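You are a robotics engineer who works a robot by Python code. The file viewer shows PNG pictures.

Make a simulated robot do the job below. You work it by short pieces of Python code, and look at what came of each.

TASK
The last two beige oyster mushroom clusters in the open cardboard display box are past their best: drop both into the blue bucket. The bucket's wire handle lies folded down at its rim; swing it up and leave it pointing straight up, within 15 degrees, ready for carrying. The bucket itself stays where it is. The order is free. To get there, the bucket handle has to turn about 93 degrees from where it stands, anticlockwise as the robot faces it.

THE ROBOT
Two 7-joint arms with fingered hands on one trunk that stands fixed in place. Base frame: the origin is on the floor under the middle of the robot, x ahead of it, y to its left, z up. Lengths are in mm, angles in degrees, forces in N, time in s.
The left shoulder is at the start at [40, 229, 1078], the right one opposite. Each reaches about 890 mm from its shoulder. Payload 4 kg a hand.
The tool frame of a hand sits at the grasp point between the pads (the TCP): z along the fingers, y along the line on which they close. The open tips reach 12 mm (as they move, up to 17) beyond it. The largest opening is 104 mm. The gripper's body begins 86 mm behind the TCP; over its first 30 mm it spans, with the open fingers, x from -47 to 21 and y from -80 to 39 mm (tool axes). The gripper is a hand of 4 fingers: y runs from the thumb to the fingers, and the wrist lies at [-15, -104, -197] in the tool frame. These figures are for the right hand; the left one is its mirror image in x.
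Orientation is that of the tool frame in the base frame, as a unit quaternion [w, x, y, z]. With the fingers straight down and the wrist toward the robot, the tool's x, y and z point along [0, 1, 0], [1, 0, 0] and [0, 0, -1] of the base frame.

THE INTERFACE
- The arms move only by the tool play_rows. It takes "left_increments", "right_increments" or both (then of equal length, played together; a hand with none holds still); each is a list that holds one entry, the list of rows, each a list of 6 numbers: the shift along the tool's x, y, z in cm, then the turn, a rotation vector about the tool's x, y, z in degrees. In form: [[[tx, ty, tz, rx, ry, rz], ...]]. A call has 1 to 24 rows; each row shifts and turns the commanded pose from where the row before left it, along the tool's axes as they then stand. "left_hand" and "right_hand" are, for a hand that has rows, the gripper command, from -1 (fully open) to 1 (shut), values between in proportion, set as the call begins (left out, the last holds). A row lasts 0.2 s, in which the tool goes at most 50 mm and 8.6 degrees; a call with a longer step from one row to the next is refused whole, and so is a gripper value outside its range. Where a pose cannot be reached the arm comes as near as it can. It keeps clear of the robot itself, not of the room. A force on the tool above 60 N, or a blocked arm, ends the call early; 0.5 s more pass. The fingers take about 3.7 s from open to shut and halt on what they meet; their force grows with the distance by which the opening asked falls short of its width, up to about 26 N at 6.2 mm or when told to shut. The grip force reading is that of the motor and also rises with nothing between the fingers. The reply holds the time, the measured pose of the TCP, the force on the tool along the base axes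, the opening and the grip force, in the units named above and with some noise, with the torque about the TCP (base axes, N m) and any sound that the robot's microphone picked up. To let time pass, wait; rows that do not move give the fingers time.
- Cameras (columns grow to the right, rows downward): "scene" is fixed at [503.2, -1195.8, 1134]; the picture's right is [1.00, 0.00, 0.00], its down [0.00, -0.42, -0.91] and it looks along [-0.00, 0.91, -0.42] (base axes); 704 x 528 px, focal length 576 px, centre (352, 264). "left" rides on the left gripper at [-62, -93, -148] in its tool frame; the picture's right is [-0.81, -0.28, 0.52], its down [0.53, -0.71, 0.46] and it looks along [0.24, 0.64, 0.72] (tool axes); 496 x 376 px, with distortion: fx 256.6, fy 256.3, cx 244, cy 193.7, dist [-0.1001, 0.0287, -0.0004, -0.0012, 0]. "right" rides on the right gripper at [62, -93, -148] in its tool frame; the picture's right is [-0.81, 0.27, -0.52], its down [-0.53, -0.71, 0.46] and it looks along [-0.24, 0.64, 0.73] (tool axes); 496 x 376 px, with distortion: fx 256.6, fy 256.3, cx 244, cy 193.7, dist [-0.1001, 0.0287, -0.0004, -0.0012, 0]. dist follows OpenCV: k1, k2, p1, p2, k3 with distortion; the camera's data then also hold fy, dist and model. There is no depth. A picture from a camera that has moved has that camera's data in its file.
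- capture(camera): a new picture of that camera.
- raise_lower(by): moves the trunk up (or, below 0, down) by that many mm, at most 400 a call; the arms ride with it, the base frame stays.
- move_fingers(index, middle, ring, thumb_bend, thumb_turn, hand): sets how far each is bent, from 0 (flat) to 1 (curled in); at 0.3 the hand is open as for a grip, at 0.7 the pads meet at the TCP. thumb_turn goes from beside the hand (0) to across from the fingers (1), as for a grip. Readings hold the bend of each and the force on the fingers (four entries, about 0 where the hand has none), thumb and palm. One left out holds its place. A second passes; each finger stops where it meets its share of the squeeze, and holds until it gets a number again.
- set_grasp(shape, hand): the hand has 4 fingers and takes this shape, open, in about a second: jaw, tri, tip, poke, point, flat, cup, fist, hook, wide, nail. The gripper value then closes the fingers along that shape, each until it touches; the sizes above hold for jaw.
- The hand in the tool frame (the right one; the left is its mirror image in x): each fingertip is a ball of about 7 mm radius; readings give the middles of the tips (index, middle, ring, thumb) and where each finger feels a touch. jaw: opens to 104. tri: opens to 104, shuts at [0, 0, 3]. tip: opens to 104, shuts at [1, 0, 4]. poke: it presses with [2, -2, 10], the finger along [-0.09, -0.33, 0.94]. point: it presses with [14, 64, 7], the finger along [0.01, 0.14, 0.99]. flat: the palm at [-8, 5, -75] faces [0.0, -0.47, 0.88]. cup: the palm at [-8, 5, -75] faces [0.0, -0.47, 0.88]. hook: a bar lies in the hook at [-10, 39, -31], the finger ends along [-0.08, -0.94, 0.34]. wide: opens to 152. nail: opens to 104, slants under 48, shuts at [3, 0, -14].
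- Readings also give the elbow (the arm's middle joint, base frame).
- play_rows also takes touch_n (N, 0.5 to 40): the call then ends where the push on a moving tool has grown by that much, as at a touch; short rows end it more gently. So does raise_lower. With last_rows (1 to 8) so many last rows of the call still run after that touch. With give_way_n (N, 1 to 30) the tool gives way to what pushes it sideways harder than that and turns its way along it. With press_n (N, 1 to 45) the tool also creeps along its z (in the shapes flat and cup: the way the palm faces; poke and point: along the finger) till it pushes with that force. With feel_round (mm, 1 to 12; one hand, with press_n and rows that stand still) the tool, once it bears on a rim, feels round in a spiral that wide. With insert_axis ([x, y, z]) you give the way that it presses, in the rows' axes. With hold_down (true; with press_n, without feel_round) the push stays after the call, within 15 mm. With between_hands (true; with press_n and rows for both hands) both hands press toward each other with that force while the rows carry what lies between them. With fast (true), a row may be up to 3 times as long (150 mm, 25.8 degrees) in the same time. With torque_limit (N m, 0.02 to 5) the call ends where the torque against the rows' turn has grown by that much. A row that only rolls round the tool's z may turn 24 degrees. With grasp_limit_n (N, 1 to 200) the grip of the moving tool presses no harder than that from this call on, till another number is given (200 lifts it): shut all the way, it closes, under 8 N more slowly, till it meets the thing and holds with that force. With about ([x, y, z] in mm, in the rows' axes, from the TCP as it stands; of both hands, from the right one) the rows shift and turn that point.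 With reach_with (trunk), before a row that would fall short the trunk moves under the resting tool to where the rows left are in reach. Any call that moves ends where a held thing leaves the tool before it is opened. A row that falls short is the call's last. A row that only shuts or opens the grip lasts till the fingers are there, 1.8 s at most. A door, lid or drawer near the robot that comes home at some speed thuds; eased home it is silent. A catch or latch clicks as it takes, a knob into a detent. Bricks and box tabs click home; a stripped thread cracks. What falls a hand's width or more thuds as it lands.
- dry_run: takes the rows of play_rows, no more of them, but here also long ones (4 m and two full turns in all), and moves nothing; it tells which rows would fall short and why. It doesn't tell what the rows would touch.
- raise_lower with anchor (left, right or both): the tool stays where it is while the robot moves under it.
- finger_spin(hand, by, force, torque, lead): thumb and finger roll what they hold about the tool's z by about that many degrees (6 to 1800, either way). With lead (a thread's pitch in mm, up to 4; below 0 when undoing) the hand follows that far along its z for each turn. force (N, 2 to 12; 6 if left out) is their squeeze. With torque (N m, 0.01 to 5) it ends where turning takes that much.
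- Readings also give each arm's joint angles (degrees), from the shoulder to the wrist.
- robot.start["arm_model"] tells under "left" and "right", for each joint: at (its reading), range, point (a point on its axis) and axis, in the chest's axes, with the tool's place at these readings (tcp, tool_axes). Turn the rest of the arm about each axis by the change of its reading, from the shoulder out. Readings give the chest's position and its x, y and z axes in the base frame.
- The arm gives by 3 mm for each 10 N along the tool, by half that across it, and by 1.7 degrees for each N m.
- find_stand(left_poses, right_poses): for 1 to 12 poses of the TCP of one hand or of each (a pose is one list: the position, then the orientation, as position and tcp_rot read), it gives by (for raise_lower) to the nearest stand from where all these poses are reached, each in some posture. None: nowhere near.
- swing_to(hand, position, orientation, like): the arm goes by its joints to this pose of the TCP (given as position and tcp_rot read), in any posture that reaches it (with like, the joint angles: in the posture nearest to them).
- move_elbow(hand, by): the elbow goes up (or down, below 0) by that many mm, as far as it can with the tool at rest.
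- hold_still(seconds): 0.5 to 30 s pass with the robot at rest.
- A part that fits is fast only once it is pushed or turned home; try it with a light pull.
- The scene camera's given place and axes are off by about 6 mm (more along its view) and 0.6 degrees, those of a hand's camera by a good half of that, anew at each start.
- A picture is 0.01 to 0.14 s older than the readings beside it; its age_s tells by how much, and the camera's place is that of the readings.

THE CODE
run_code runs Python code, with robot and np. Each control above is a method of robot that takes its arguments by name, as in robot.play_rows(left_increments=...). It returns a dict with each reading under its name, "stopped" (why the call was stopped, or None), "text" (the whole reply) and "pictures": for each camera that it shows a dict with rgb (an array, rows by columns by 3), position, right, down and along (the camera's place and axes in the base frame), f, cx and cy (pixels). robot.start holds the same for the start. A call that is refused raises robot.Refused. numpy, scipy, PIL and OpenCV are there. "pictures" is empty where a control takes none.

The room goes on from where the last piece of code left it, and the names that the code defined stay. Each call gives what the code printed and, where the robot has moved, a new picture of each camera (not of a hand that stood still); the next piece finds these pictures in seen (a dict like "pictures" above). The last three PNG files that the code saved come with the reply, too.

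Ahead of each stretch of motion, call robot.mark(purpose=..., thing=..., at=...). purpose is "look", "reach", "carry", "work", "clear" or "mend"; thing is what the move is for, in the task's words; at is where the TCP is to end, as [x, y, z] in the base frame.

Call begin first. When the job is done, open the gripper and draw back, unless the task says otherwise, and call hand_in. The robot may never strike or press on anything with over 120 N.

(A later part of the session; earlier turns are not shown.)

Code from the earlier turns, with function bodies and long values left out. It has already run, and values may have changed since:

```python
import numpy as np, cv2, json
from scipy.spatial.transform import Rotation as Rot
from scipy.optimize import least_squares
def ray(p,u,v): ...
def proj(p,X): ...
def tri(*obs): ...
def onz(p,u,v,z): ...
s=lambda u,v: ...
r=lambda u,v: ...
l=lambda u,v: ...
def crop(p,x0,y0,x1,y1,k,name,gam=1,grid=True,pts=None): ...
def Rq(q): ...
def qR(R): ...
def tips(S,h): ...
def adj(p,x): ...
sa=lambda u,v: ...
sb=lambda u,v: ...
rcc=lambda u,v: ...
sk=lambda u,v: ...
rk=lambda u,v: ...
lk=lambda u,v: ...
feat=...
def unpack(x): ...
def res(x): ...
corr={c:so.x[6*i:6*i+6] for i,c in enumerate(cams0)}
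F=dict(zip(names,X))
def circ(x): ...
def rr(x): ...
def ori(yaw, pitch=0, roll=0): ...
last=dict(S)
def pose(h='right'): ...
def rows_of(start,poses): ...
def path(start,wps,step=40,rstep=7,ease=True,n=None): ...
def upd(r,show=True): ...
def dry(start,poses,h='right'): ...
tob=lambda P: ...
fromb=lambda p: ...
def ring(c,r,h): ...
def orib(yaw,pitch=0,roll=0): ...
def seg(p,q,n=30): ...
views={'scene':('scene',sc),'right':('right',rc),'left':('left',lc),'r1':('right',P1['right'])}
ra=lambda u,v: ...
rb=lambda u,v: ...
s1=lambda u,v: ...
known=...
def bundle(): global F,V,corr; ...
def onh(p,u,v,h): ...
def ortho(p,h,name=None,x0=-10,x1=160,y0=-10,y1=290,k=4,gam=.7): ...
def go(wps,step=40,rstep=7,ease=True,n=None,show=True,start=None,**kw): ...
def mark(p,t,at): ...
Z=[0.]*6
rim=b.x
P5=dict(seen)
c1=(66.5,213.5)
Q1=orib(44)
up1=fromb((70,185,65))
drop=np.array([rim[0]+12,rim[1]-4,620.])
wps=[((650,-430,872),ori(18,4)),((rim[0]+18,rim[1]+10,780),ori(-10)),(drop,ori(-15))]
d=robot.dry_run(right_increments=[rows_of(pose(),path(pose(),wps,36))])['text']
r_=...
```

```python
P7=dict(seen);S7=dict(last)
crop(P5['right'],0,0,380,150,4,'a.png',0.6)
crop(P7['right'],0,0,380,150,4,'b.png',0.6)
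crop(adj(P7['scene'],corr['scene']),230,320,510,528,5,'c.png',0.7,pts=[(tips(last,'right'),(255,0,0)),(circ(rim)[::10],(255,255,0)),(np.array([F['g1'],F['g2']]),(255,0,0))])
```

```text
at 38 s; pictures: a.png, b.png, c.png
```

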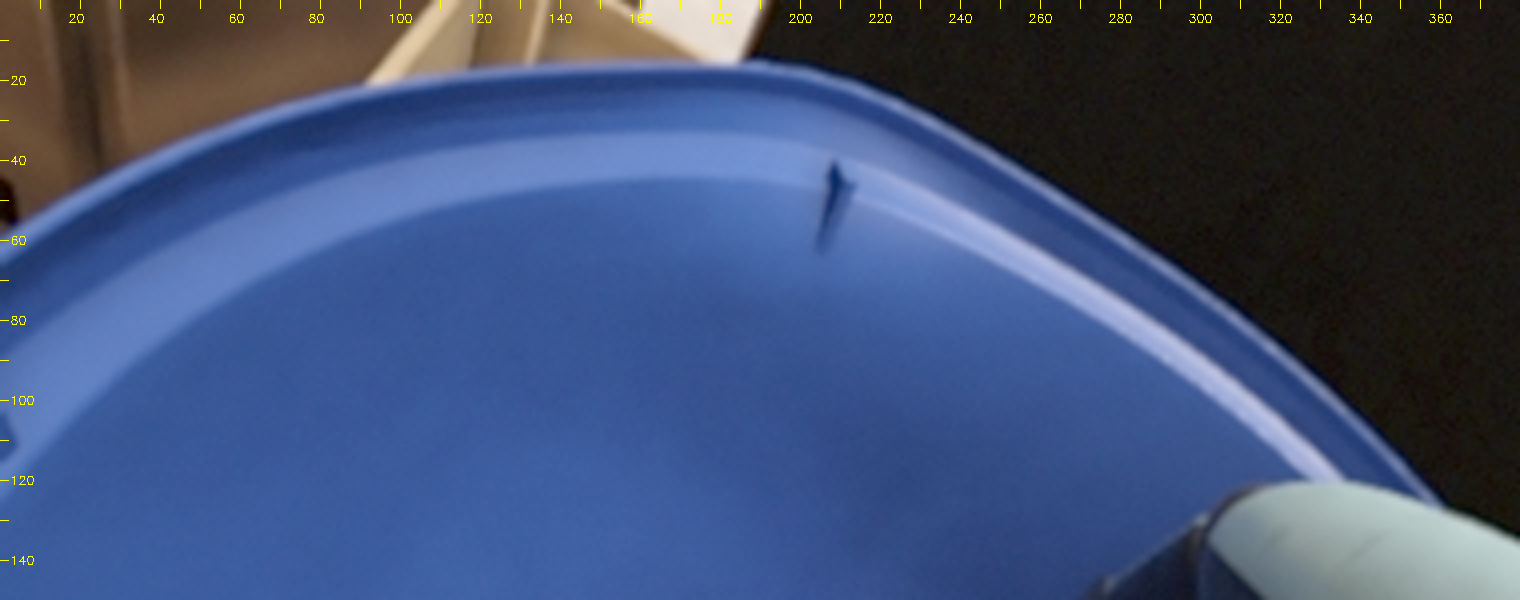

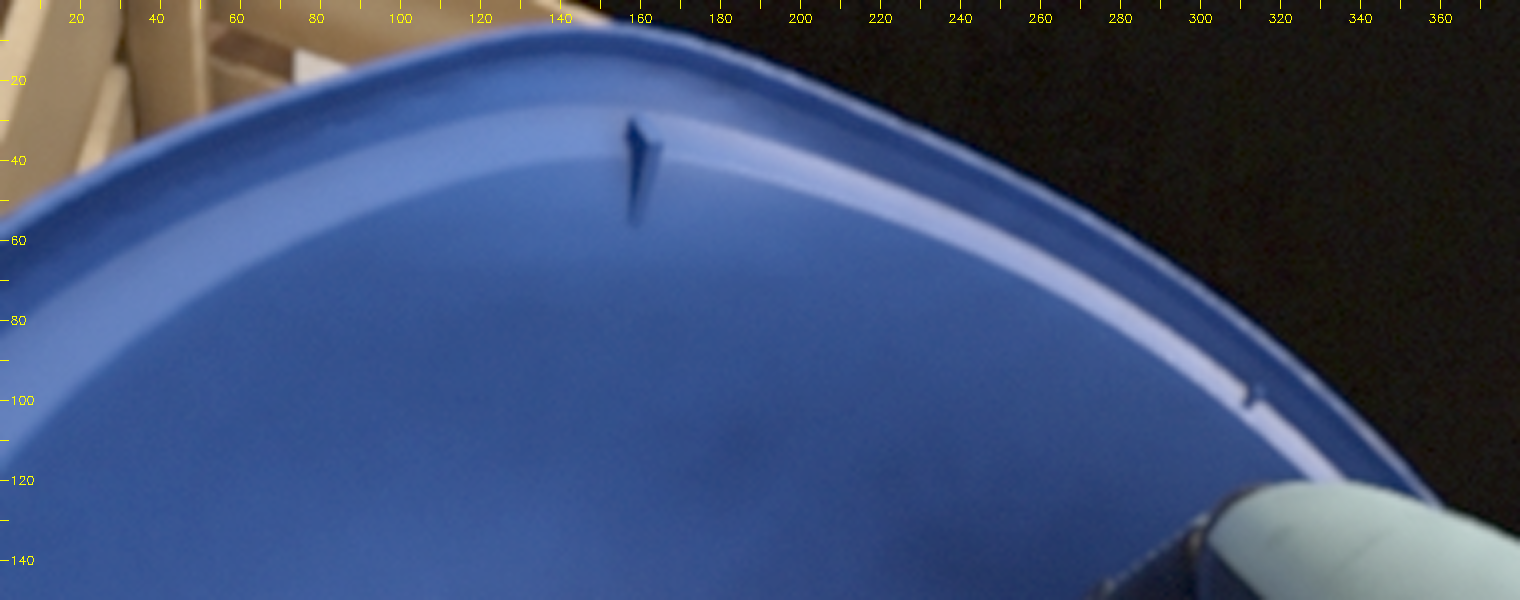

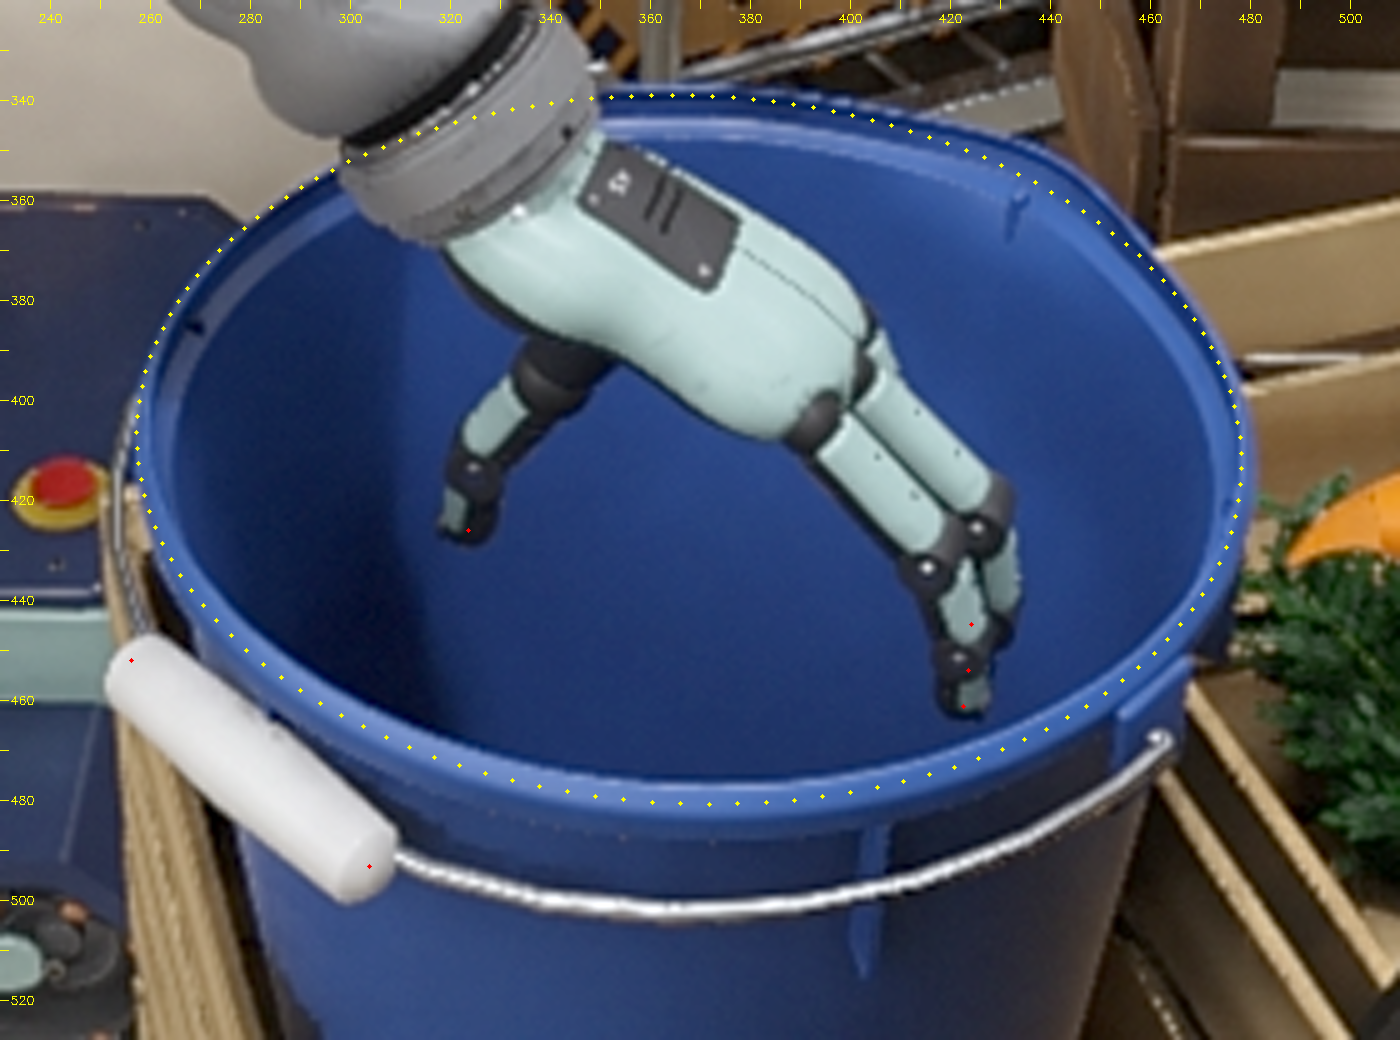

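```python
views['r5']=('right',P5['right']);views['r7']=('right',P7['right'])
feat['n']['r5']=(839/4,185/4);feat['n']['r7']=(640/4,147/4)
T7=tips(S7,'right');known+=[('scene',T7[3],sk(467,524),1.2),('scene',T7[2],sk(962,697),1.2)]
import io,contextlib
with contextlib.redirect_stdout(io.StringIO()) as o_: bundle()
print(corr);print([x for x in o_.getvalue().split('\n') if x[:2] in('n ','g1','g2')])
SC,RC,LC=V['scene'],V['right'],V['left']
rim=least_squares(rr,rim,diff_step=1e-3).x;print('rim',rim)
for z in (658,661,664,667):
    p1=onz(SC,*sk(1163,738),z);p2=onz(RC,*rk(208,685),z);print(z,p1,p2,(p1+p2)/2,np.degrees(np.arctan2(*(p1-p2)[1::-1])))
G=(F['g1']+F['g2'])/2;print(G,np.degrees(np.arctan2(*(F['g2']-F['g1'])[1::-1])))
H=np.array([rim[0],rim[1],664.]);ya=-45.5;up=np.array([0,0,1.])
av=np.array([np.cos(np.radians(ya)),np.sin(np.radians(ya)),0]);uv_=np.cross(av,up);print(uv_,(G-H)@np.array([av,uv_,up]).T)
def hp(r,z,t=0): return np.array([H[0],H[1],z])+r*uv_+t*av
def oh(rho,pitch=12): return Rot.from_rotvec(-av*np.radians(-rho)).as_matrix()@ori(ya,pitch)
print(np.array([av,uv_,up])@oh(52))
appr=[(hp(20,725,5),oh(0,3)@Rot.from_euler('z',-18,degrees=True).as_matrix()),(hp(130,748),oh(22,8)),(hp(196,695),oh(43,11)),(hp(185,636),oh(52))]
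pp=path(pose(),appr,36);print(len(pp))
dry(pose(),pp+[(hp(153,632),oh(52)),(hp(150,690),oh(42)),(hp(115,750),oh(25)),(hp(23,805),oh(0)),(hp(100,900),oh(0))])
```

```text
{'scene': array([  3.32,   2.17, -11.7 ,  -0.3 ,   0.75,  -0.49]), 'right': array([-0.37,  4.66,  2.07, -0.17, -0.26, -0.37]), 'left': array([ 0.07,  6.23, -2.69, -0.35, -0.01,  0.06])}
["g1 [ 405.72 -693.54  656.94] {'right': array([ 0.01, -0.09]), 'scene': array([-0.06,  0.01])}", "g2 [ 464.92 -755.83  658.65] {'right': array([ 0.05, -0.41]), 'scene': array([-0.21,  0.04])}", "n [ 632.66 -525.47  669.08] {'right': array([0.41, 0.17]), 'scene': array([0.06, 0.18]), 'r5': array([-0.46, -0.12]), 'r7': array([ 0.22, -0.03])}"]
rim [ 536.2  -620.83  678.79  137.04]
658 [ 640.57 -717.41  658.  ] [ 436.41 -520.11  658.  ] [ 538.49 -618.76  658.  ] -44.02132036884642
661 [ 639.73 -720.48  661.  ] [ 435.63 -519.45  661.  ] [ 537.68 -619.96  661.  ] -44.56571938762987
664 [ 638.89 -723.55  664.  ] [ 434.84 -518.79  664.  ] [ 536.87 -621.17  664.  ] -45.10040923426453
667 [ 638.05 -726.62  667.  ] [ 434.06 -518.12  667.  ] [ 536.06 -622.37  667.  ] -45.6255566783421
[ 435.32 -724.69  657.79] -46.45703950551701
[-0.71 -0.7   0.  ] [  3.36 144.75  -6.21]
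[[ 0.    0.98  0.21]
 [-0.62  0.16 -0.77]
 [ 0.79  0.13 -0.6 ]]
14
every row is in reach
right fingertips at the last pose, as now bent (base frame): [[515.0, -731.0, 913.0], [504.0, -745.0, 913.0], [492.0, -757.0, 917.0], [420.0, -641.0, 888.0]]
at 38 s; pictures: scene
```

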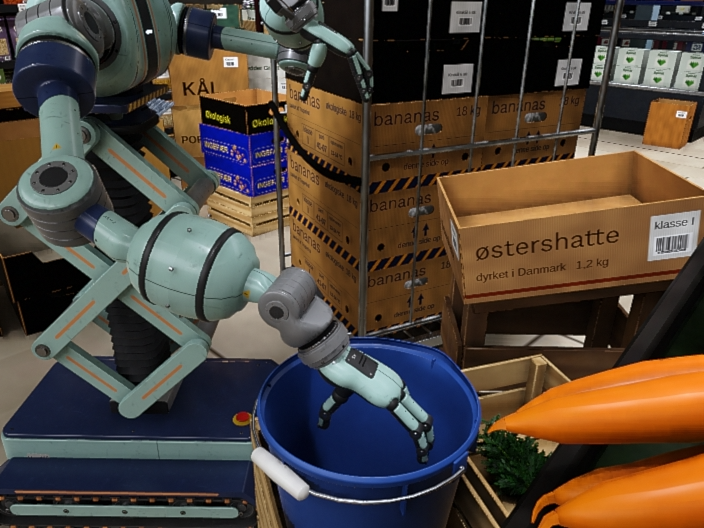

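```python
def clear(pp,locs):
    m=[]
    for p,R in pp:
        X=p+np.array(locs)@R.T-H;r=np.hypot(X[:,0],X[:,1])
        m.append(round(float(min(np.hypot(r-137,np.maximum(X[:,2]-15,0)).min()-3,np.hypot(r-147,X[:,2]+6).min()-10)-7)))
    return m
locs=[(6,67,0),(-28,68,-4),(0,-68,-2),(6,22,7),(-28,22,4),(0,-22,5),(-40,30,-60),(-40,-80,-110)]
cl=clear(pp,locs);print(cl)
if min(cl)>12:
    mark('reach','bucket handle',appr[-1][0])
    go(appr,step=36,right_hand=0.6)
    toh=lambda X:(np.array(X)-H)@np.array([av,uv_,up]).T
    print(toh(tips(last,'right')))
```

```text
[45, 46, 57, 67, 65, 58, 50, 49, 49, 44, 42, 29, 22, 22]
clock: 41.0
right_position: [405.6, -749.7, 635.8]
right_tcp_rot: [-0.078, 0.844, 0.297, 0.439]
right_contact_force: [0.5, 0.3, 0.3]
right_wrist_torque: [0.01, 0.0, 0.0]
right_gripper_width: 30.3
right_grip_force: 0.0
right_shape: wide
right_bend: [0.58, 0.59, 0.58, 0.58, 1.0]
right_finger forces: [0.0, 0.0, 0.0, 0.0, 0.0, 0.1]
right_fingertips: [[6.1, 22.2, 3.8], [-10.6, 21.9, 4.6], [-28.4, 22.8, -0.3], [-0.2, -22.9, 3.0]]
right_joint angles: [-1.1, 45.0, 38.2, 38.5, 110.4, -45.9, -32.0]
right_elbow: [59.6, -485.9, 847.7]
right joints allow a turn about the tool's z of: [90.0, -10.0]
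trunk travel left (down, up): [-283.0, 224.0]
chest position: [14.7, 0.8, 1076.7]
chest axes: [[0.9999, 0.0, -0.0135], [0.0, 1.0, 0.0], [0.0135, 0.0, 0.9999]]
stopped: None err [ 1.35  0.8  -0.2 ] rows 14
[[ 22.87 180.39 -22.81]
 [ 22.77 190.01 -36.49]
 [ 22.68 204.89 -47.45]
 [-21.41 177.58 -33.12]]
at 41 s; pictures: scene, right
```

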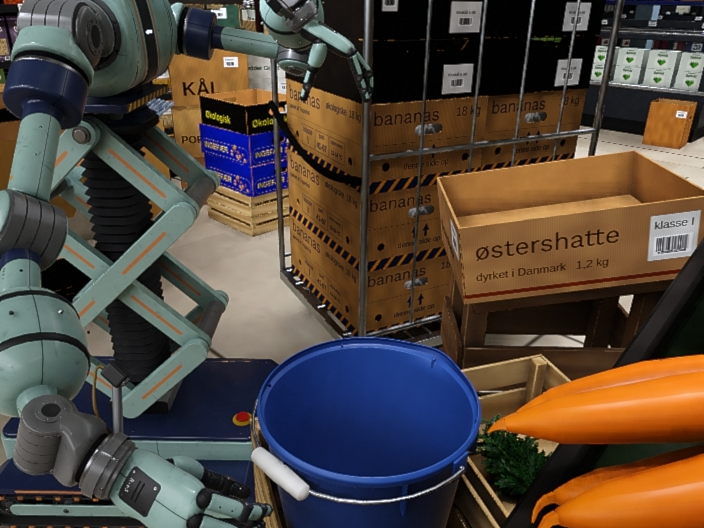

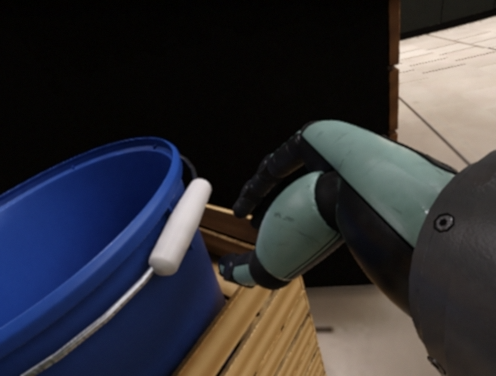

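```python
P8=dict(seen);S8=dict(last);R8=adj(P8['right'],corr['right']);SC8=adj(P8['scene'],corr['scene'])
T8=tips(last,'right')
pts=[(T8,(255,0,255)),(circ(rim)[::10],(255,255,0)),(seg(F['g1'],F['g2'],10),(255,0,0))]
crop(R8,60,120,290,340,5,'a.png',0.6,pts=pts)
crop(SC8,170,410,330,528,7,'b.png',0.6,pts=pts)
```

```text
at 41 s; pictures: a.png, b.png
```

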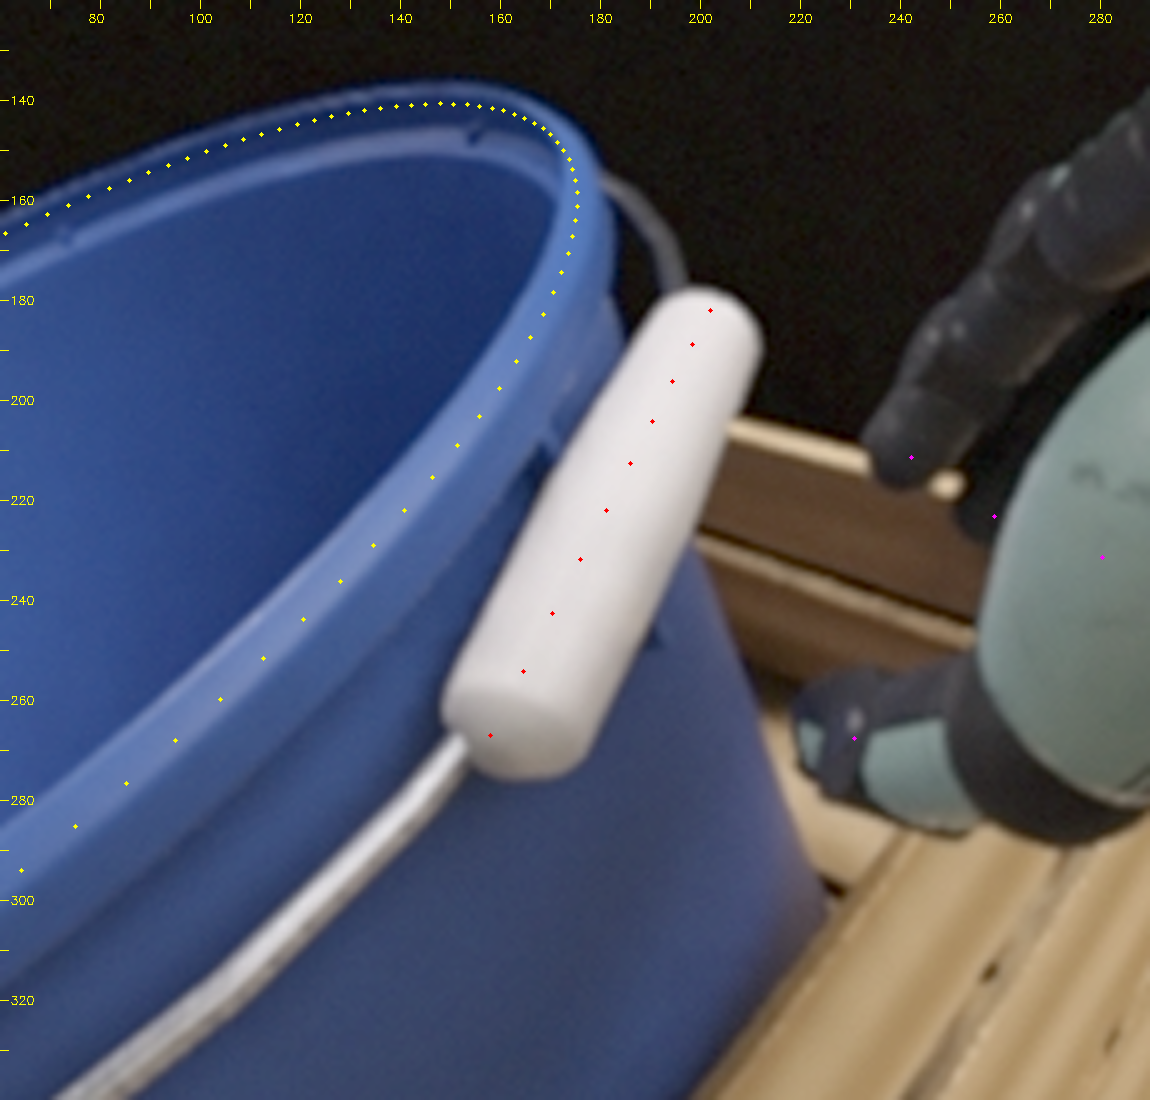

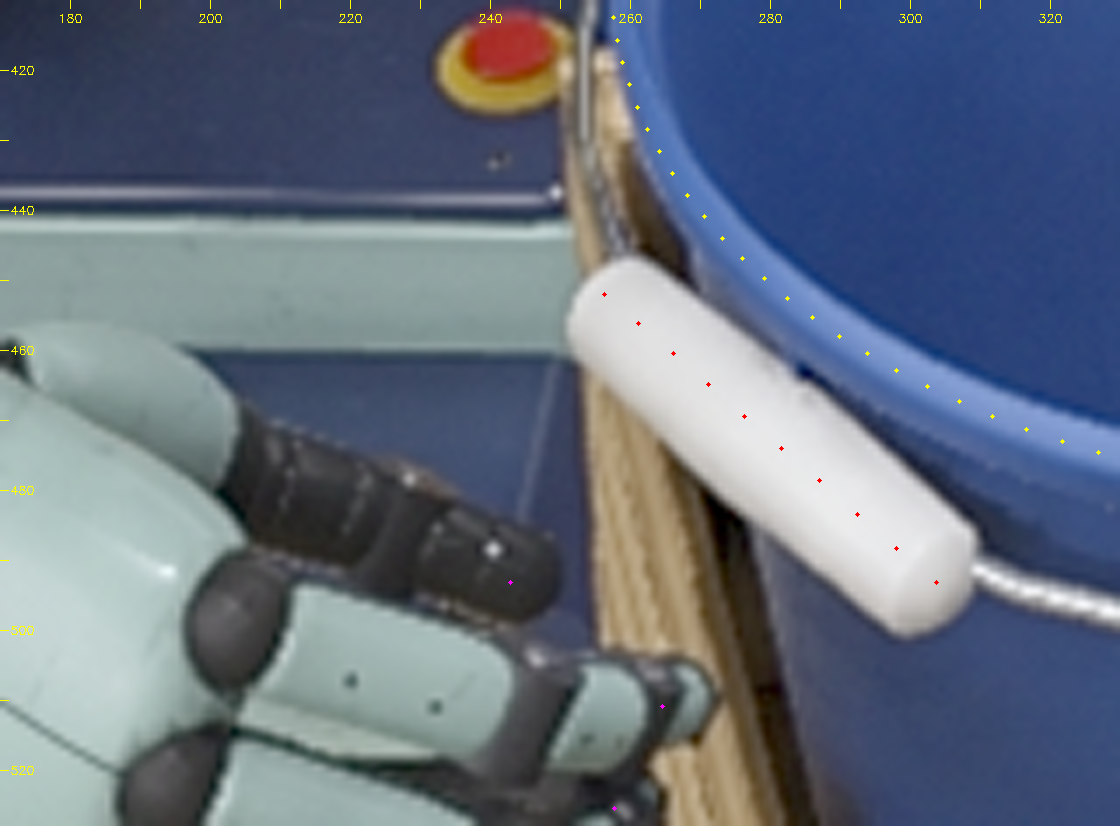

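```python
a8=lambda u,v:(60+u/5,120+v/5); b8=lambda u,v:(170+u/7,410+v/7)
for o in ([(R8,*a8(515,730)),(SC8,*b8(612,302))],[(R8,*a8(712,335)),(SC8,*b8(928,582))]):
    X,e=tri(*o);print(toh(X),e)
RB=146.5;itip=np.array(last['right_fingertips'][0])
def at_index(r,z,rho,pitch=8,t=24):
    Q=oh(rho,pitch);return hp(r,H[2]+z,t)-Q@itip,Q
def swing(thd):
    rho=np.interp(thd,[-3,30,45,90],[52,52,46,6]);s=np.interp(thd,[-3,0,8,17,28,50,90],[9,9,7.5,1.5,2,9,10])
    t_,r_=np.radians(thd),np.radians(rho)
    r=RB*np.cos(t_)+17.5*np.cos(r_)-s*np.sin(r_);z=RB*np.sin(t_)-17.5*np.sin(r_)-s*np.cos(r_)
    return at_index(r,z,rho)
ths=[-1,3,7,11,15,19,24,29,33,35]
for t_ in ths: p,Q=swing(t_);print(t_,toh(p+np.array(last['right_fingertips'])[[0,3]]@Q.T)[:,1:].ravel())
under=at_index(150,-29,52)
d=robot.dry_run(right_increments=[rows_of(pose(),[under]+[swing(t_) for t_ in ths+[50,70,90]])])['text'];print(d)
if 'every row is in reach' in d:
    mark('reach','bucket handle',under[0])
    r_=go([under],step=12,ease=False,show=False)
    print(toh(tips(last,'right')),last['right_contact_force'],last['right_finger forces'])
    if not r_['stopped'] and max(last['right_finger forces'])<1.5 and np.linalg.norm(pose()[0]-under[0])<4:
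        mark('work','bucket handle',swing(35)[0])
        upd(robot.play_rows(right_increments=[rows_of(pose(),[swing(t_) for t_ in ths])]))
        print(toh(tips(last,'right')))
```

```text
[-37.61 144.68  -8.26] [1.0, 1.0]
[ 43.43 145.12  -8.25] [0.5, 0.5]
-1 [150.16 -21.89 149.72 -30.23]
3 [150.42 -11.32 149.98 -19.66]
7 [150.12  -0.67 149.68  -9.01]
11 [150.25  10.78 149.81   2.44]
15 [150.05  22.38 149.61  14.04]
19 [148.04  32.93 147.6   24.59]
24 [143.18  44.68 142.73  36.34]
29 [137.08  55.81 136.64  47.47]
33 [131.14  63.96 130.87  55.61]
35 [128.02  67.91 127.86  59.55]
every row is in reach
right fingertips at the last pose, as now bent (base frame): [[541.0, -650.0, 798.0], [529.0, -662.0, 796.0], [517.0, -674.0, 799.0], [506.0, -622.0, 792.0]]
stopped: None err [ 0.1  -0.17 -0.91] rows 3
[[ 24.19 150.07 -29.9 ]
 [ 24.   159.75 -43.54]
 [ 24.2  174.67 -54.44]
 [-20.57 149.58 -38.29]] [0.6, -0.4, -0.2] [0.0, 0.0, 0.0, 0.1, 0.0, 0.1]
clock: 45.3
right_position: [443.6, -716.1, 728.2]
right_tcp_rot: [-0.102, 0.848, 0.314, 0.415]
right_contact_force: [0.0, 0.1, -0.1]
right_wrist_torque: [0.03, 0.01, -0.02]
right_gripper_width: 30.7
right_grip_force: 0.2
right_shape: wide
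right_bend: [0.59, 0.59, 0.58, 0.58, 1.0]
right_finger forces: [0.4, 0.1, 0.0, 0.0, 0.0, 0.0]
right_fingertips: [[6.1, 22.2, 3.8], [-10.6, 21.9, 4.6], [-28.4, 22.8, -0.3], [-0.2, -22.9, 3.0]]
right_touch: [[11.6, 22.6, 2.5], -, -, -]
right_joint angles: [-16.3, 51.4, 33.9, 66.3, 102.0, -37.4, 0.5]
right_elbow: [6.8, -510.1, 876.8]
right joints allow a turn about the tool's z of: [110.0, -40.0]
trunk travel left (down, up): [-283.0, 224.0]
chest position: [14.7, 0.7, 1077.1]
chest axes: [[0.9999, 0.0, -0.0135], [0.0, 1.0, 0.0002], [0.0135, -0.0002, 0.9999]]
[[ 25.57 128.43  68.41]
 [ 25.35 138.49  55.06]
 [ 25.52 153.72  44.59]
 [-19.22 128.2   60.14]]
at 45 s; pictures: scene, right
```

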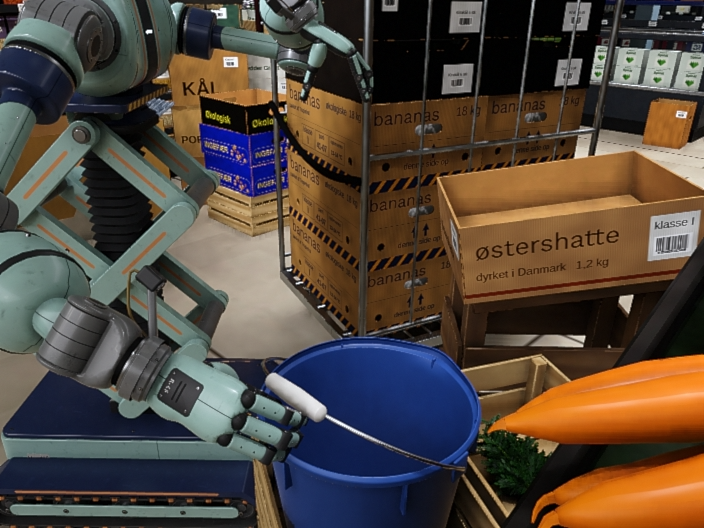

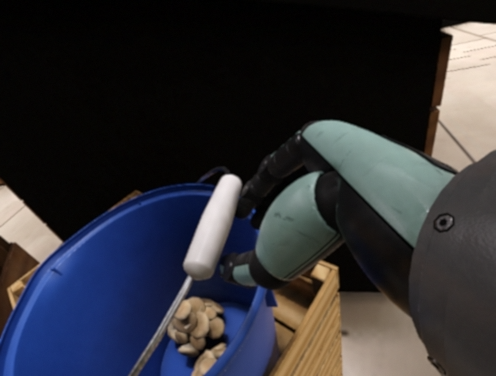

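```python
P9=dict(seen);R9=adj(P9['right'],corr['right']);SC9=adj(P9['scene'],corr['scene'])
for o in ([(R9,198,268),(SC9,271,379)],[(R9,231,180),(SC9,320,413)]):
    X,e=tri(*o);h_=toh(X);print(h_,e,np.hypot(*h_[1:]),np.degrees(np.arctan2(h_[2],h_[1])))
RB=145.5
ths=[38,43,49,55,61,67,73,78,82,85,87.5,89,89.5]
mark('work','bucket handle',swing(89.5)[0])
upd(robot.play_rows(right_increments=[rows_of(pose(),[swing(t_) for t_ in ths])]))
print(toh(tips(last,'right')))
```

```text
[-37.63 118.83  84.19] [0.3, 0.3] 145.6282391961317 35.31733328637997
[ 43.86 118.38  85.  ] [0.7, 0.7] 145.73524230954314 35.68145240697339
clock: 49.0
right_position: [519.0, -637.8, 797.1]
right_tcp_rot: [0.043, 0.923, 0.375, 0.081]
right_contact_force: [-1.1, 0.1, -0.3]
right_wrist_torque: [0.01, 0.02, -0.02]
right_gripper_width: 30.7
right_grip_force: 0.2
right_shape: wide
right_bend: [0.59, 0.59, 0.58, 0.58, 1.0]
right_finger forces: [0.0, 0.0, 0.1, 0.0, 0.1, 0.1]
right_fingertips: [[6.1, 22.2, 3.8], [-10.6, 21.9, 4.6], [-28.4, 22.8, -0.3], [-0.2, -22.9, 3.0]]
right_joint angles: [2.7, 79.9, -8.6, 93.4, 42.3, -54.2, 67.2]
right_elbow: [72.9, -567.8, 1015.1]
right joints allow a turn about the tool's z of: [120.0, -30.0]
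trunk travel left (down, up): [-283.0, 224.0]
chest position: [14.6, 0.2, 1078.3]
chest axes: [[0.9999, 0.0, -0.0134], [0.0, 1.0, 0.0001], [0.0134, 0.0, 0.9999]]
[[ 22.54  17.96 133.19]
 [ 22.41  34.44 130.4 ]
 [ 22.67  52.7  133.26]
 [-22.21  23.72 126.92]]
at 49 s; pictures: scene, right
```

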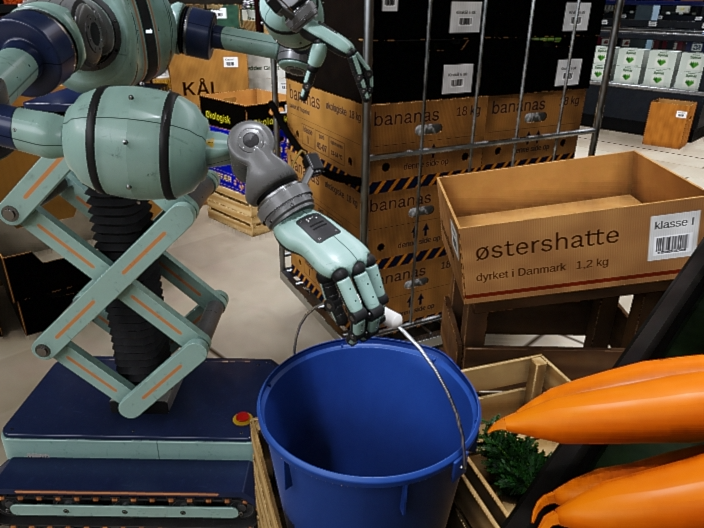

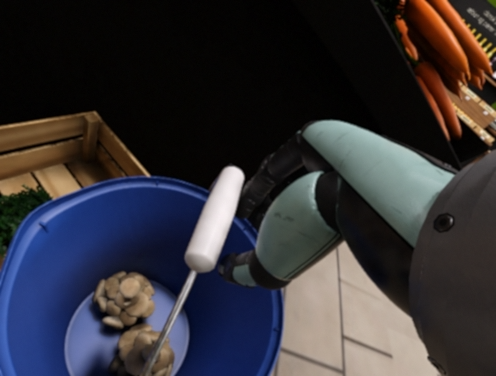

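```python
P10=dict(seen);R10=adj(P10['right'],corr['right']);SC10=adj(P10['scene'],corr['scene'])
X,e=tri((R10,233,172),(SC10,395,320));h_=toh(X);ang=np.degrees(np.arctan2(h_[2],h_[1]));print(h_,e,ang)
wps=[(hp(58,815,-3),oh(5,7)),(hp(115,900,-45),oh(0,3))]
d=robot.dry_run(right_increments=[rows_of(pose(),path(pose(),wps,20))])['text'];print(d)
if abs(ang-90)<6 and 'every row is in reach' in d:
    mark('clear','bucket handle',wps[-1][0])
    go(wps,step=20,right_hand=-1)
```

```text
[ 40.18  -0.33 145.99] [2.1, 2.1] 90.12778499374917
every row is in reach
right fingertips at the last pose, as now bent (base frame): [[443.0, -681.0, 898.0], [430.0, -693.0, 898.0], [419.0, -705.0, 902.0], [407.0, -653.0, 897.0]]
clock: 51.5
right_position: [422.8, -670.2, 901.7]
right_tcp_rot: [0.022, 0.926, 0.377, 0.011]
right_contact_force: [-0.3, -0.3, 0.1]
right_wrist_torque: [-0.01, -0.02, -0.01]
right_gripper_width: 152.1
right_grip_force: 0.0
right_shape: wide
right_bend: [0.14, 0.16, 0.13, 0.0, 1.0]
right_finger forces: [0.1, 0.1, 0.1, 0.1, 0.0, 0.0]
right_fingertips: [[5.8, 81.8, -14.9], [-10.5, 83.3, -13.3], [-28.1, 83.9, -16.5], [0.1, -84.0, -16.2]]
right_joint angles: [10.9, 119.0, -36.6, 102.0, 74.0, -37.2, 67.7]
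right_elbow: [37.6, -539.7, 1230.5]
right joints allow a turn about the tool's z of: [140.0, -120.0]
trunk travel left (down, up): [-283.0, 224.0]
chest position: [14.8, -0.1, 1075.2]
chest axes: [[0.9999, 0.0, -0.0134], [0.0, 1.0, 0.0], [0.0134, 0.0, 0.9999]]
stopped: None err [ 0.16 -0.86  1.7 ] rows 10
at 51 s; pictures: scene, right
```

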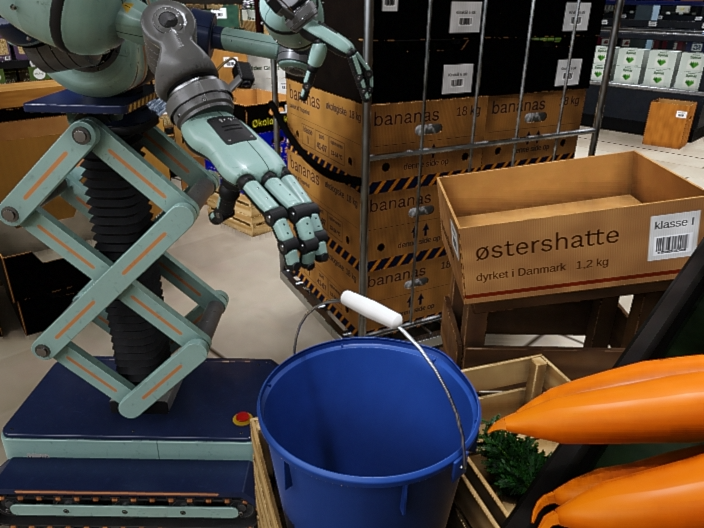

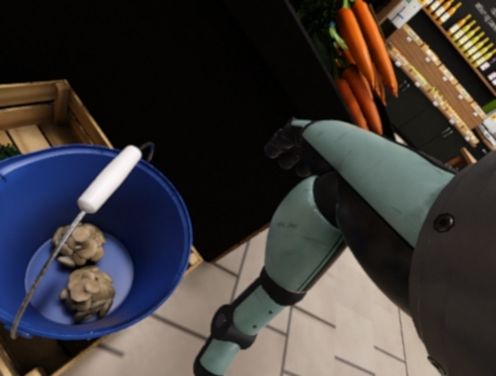

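```python
import time
P11=dict(seen);R11=adj(P11['right'],corr['right']);SC11=adj(P11['scene'],corr['scene'])
for o in ([(R11,87,205),(SC11,345,297)],[(R11,133,152),(SC11,396,320)]):
    X,e=tri(*o);h_=toh(X);print(h_,e,np.degrees(np.arctan2(h_[2],h_[1])))
time.sleep(3)
c_=robot.capture(camera='scene');SE=adj(c_['pictures']['scene'],corr['scene']);print(c_.get('clock'))
def cen(p):
    m=p['rgb'][285:332,335:410].min(2)>170;y,x=np.nonzero(m);return x.mean()+335,y.mean()+285
print(cen(SC11),cen(SE))
crop(SE,230,140,704,528,3,'a.png',0.8,pts=[(circ(rim)[::16],(255,255,0)),(seg(hp(0,H[2]+145.5,-38),hp(0,H[2]+145.5,44),6),(255,0,0)),(np.array([F[k] for k in('A','B','D','Bb')]),(0,255,255))])
```

```text
[-39.37   1.38 144.14] [1.0, 1.0] 89.45273265230183
[ 39.95  -0.31 145.03] [0.5, 0.5] 90.1209135789359
None
(np.float64(371.78335233751426), np.float64(308.0957810718358)) (np.float64(371.733181299886), np.float64(308.0752565564424))
at 51 s; pictures: a.png
```

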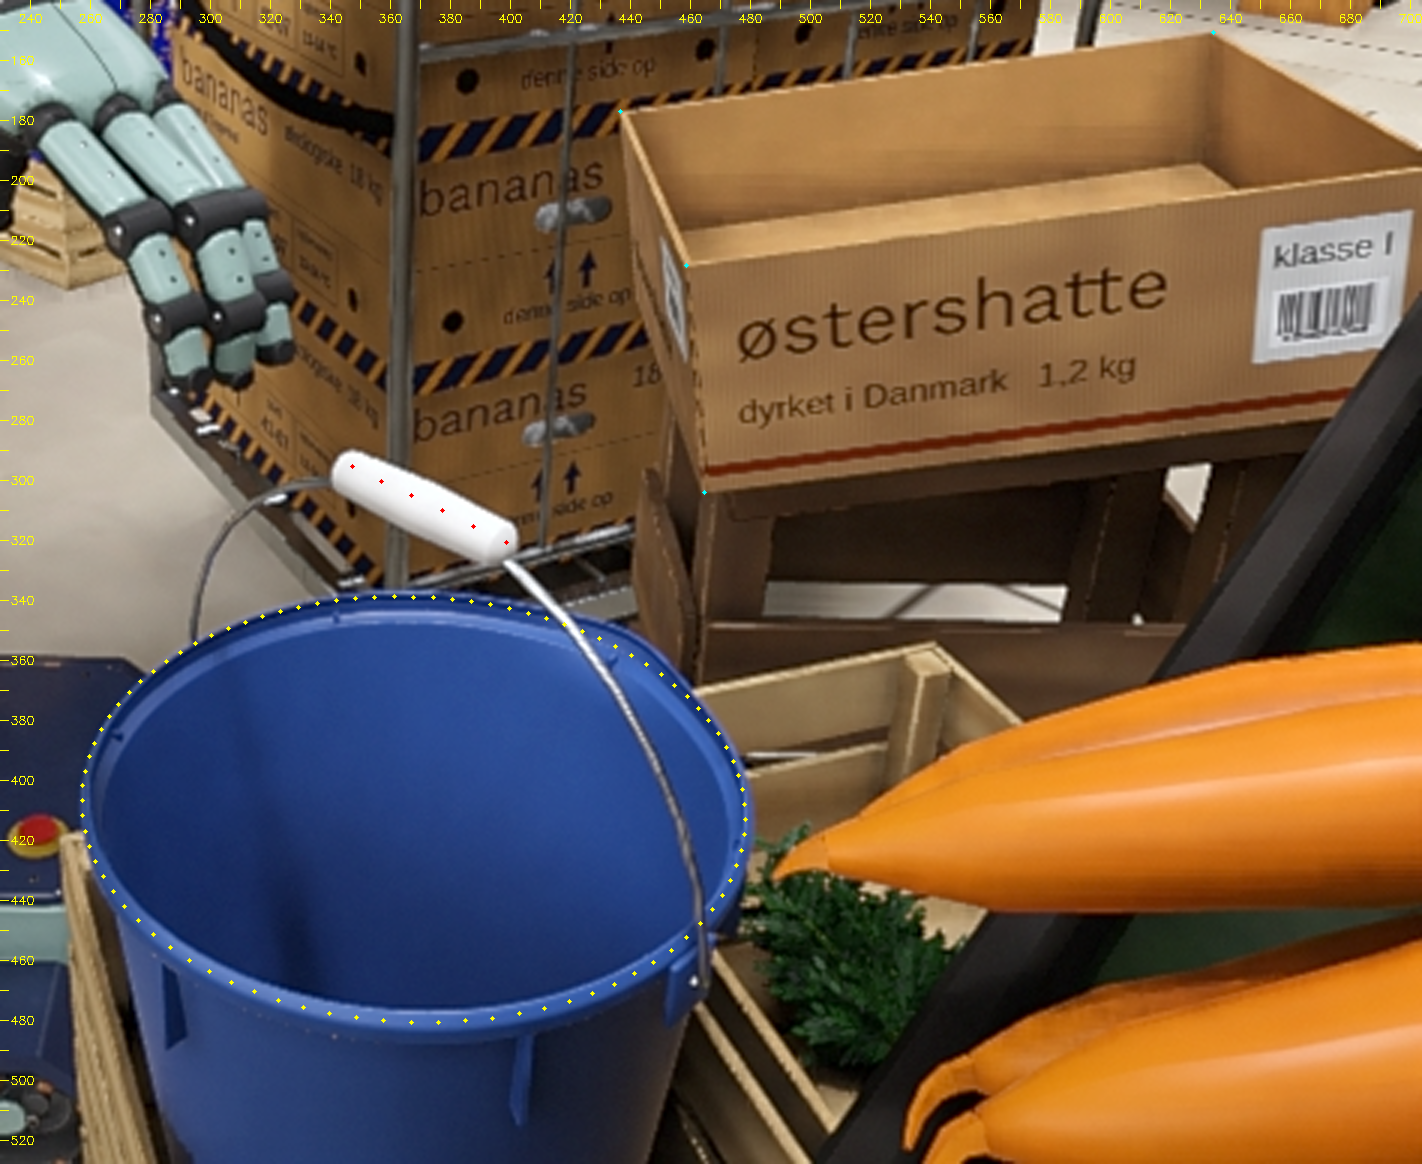

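Request:
hand_in()

```text
Handed in.
```

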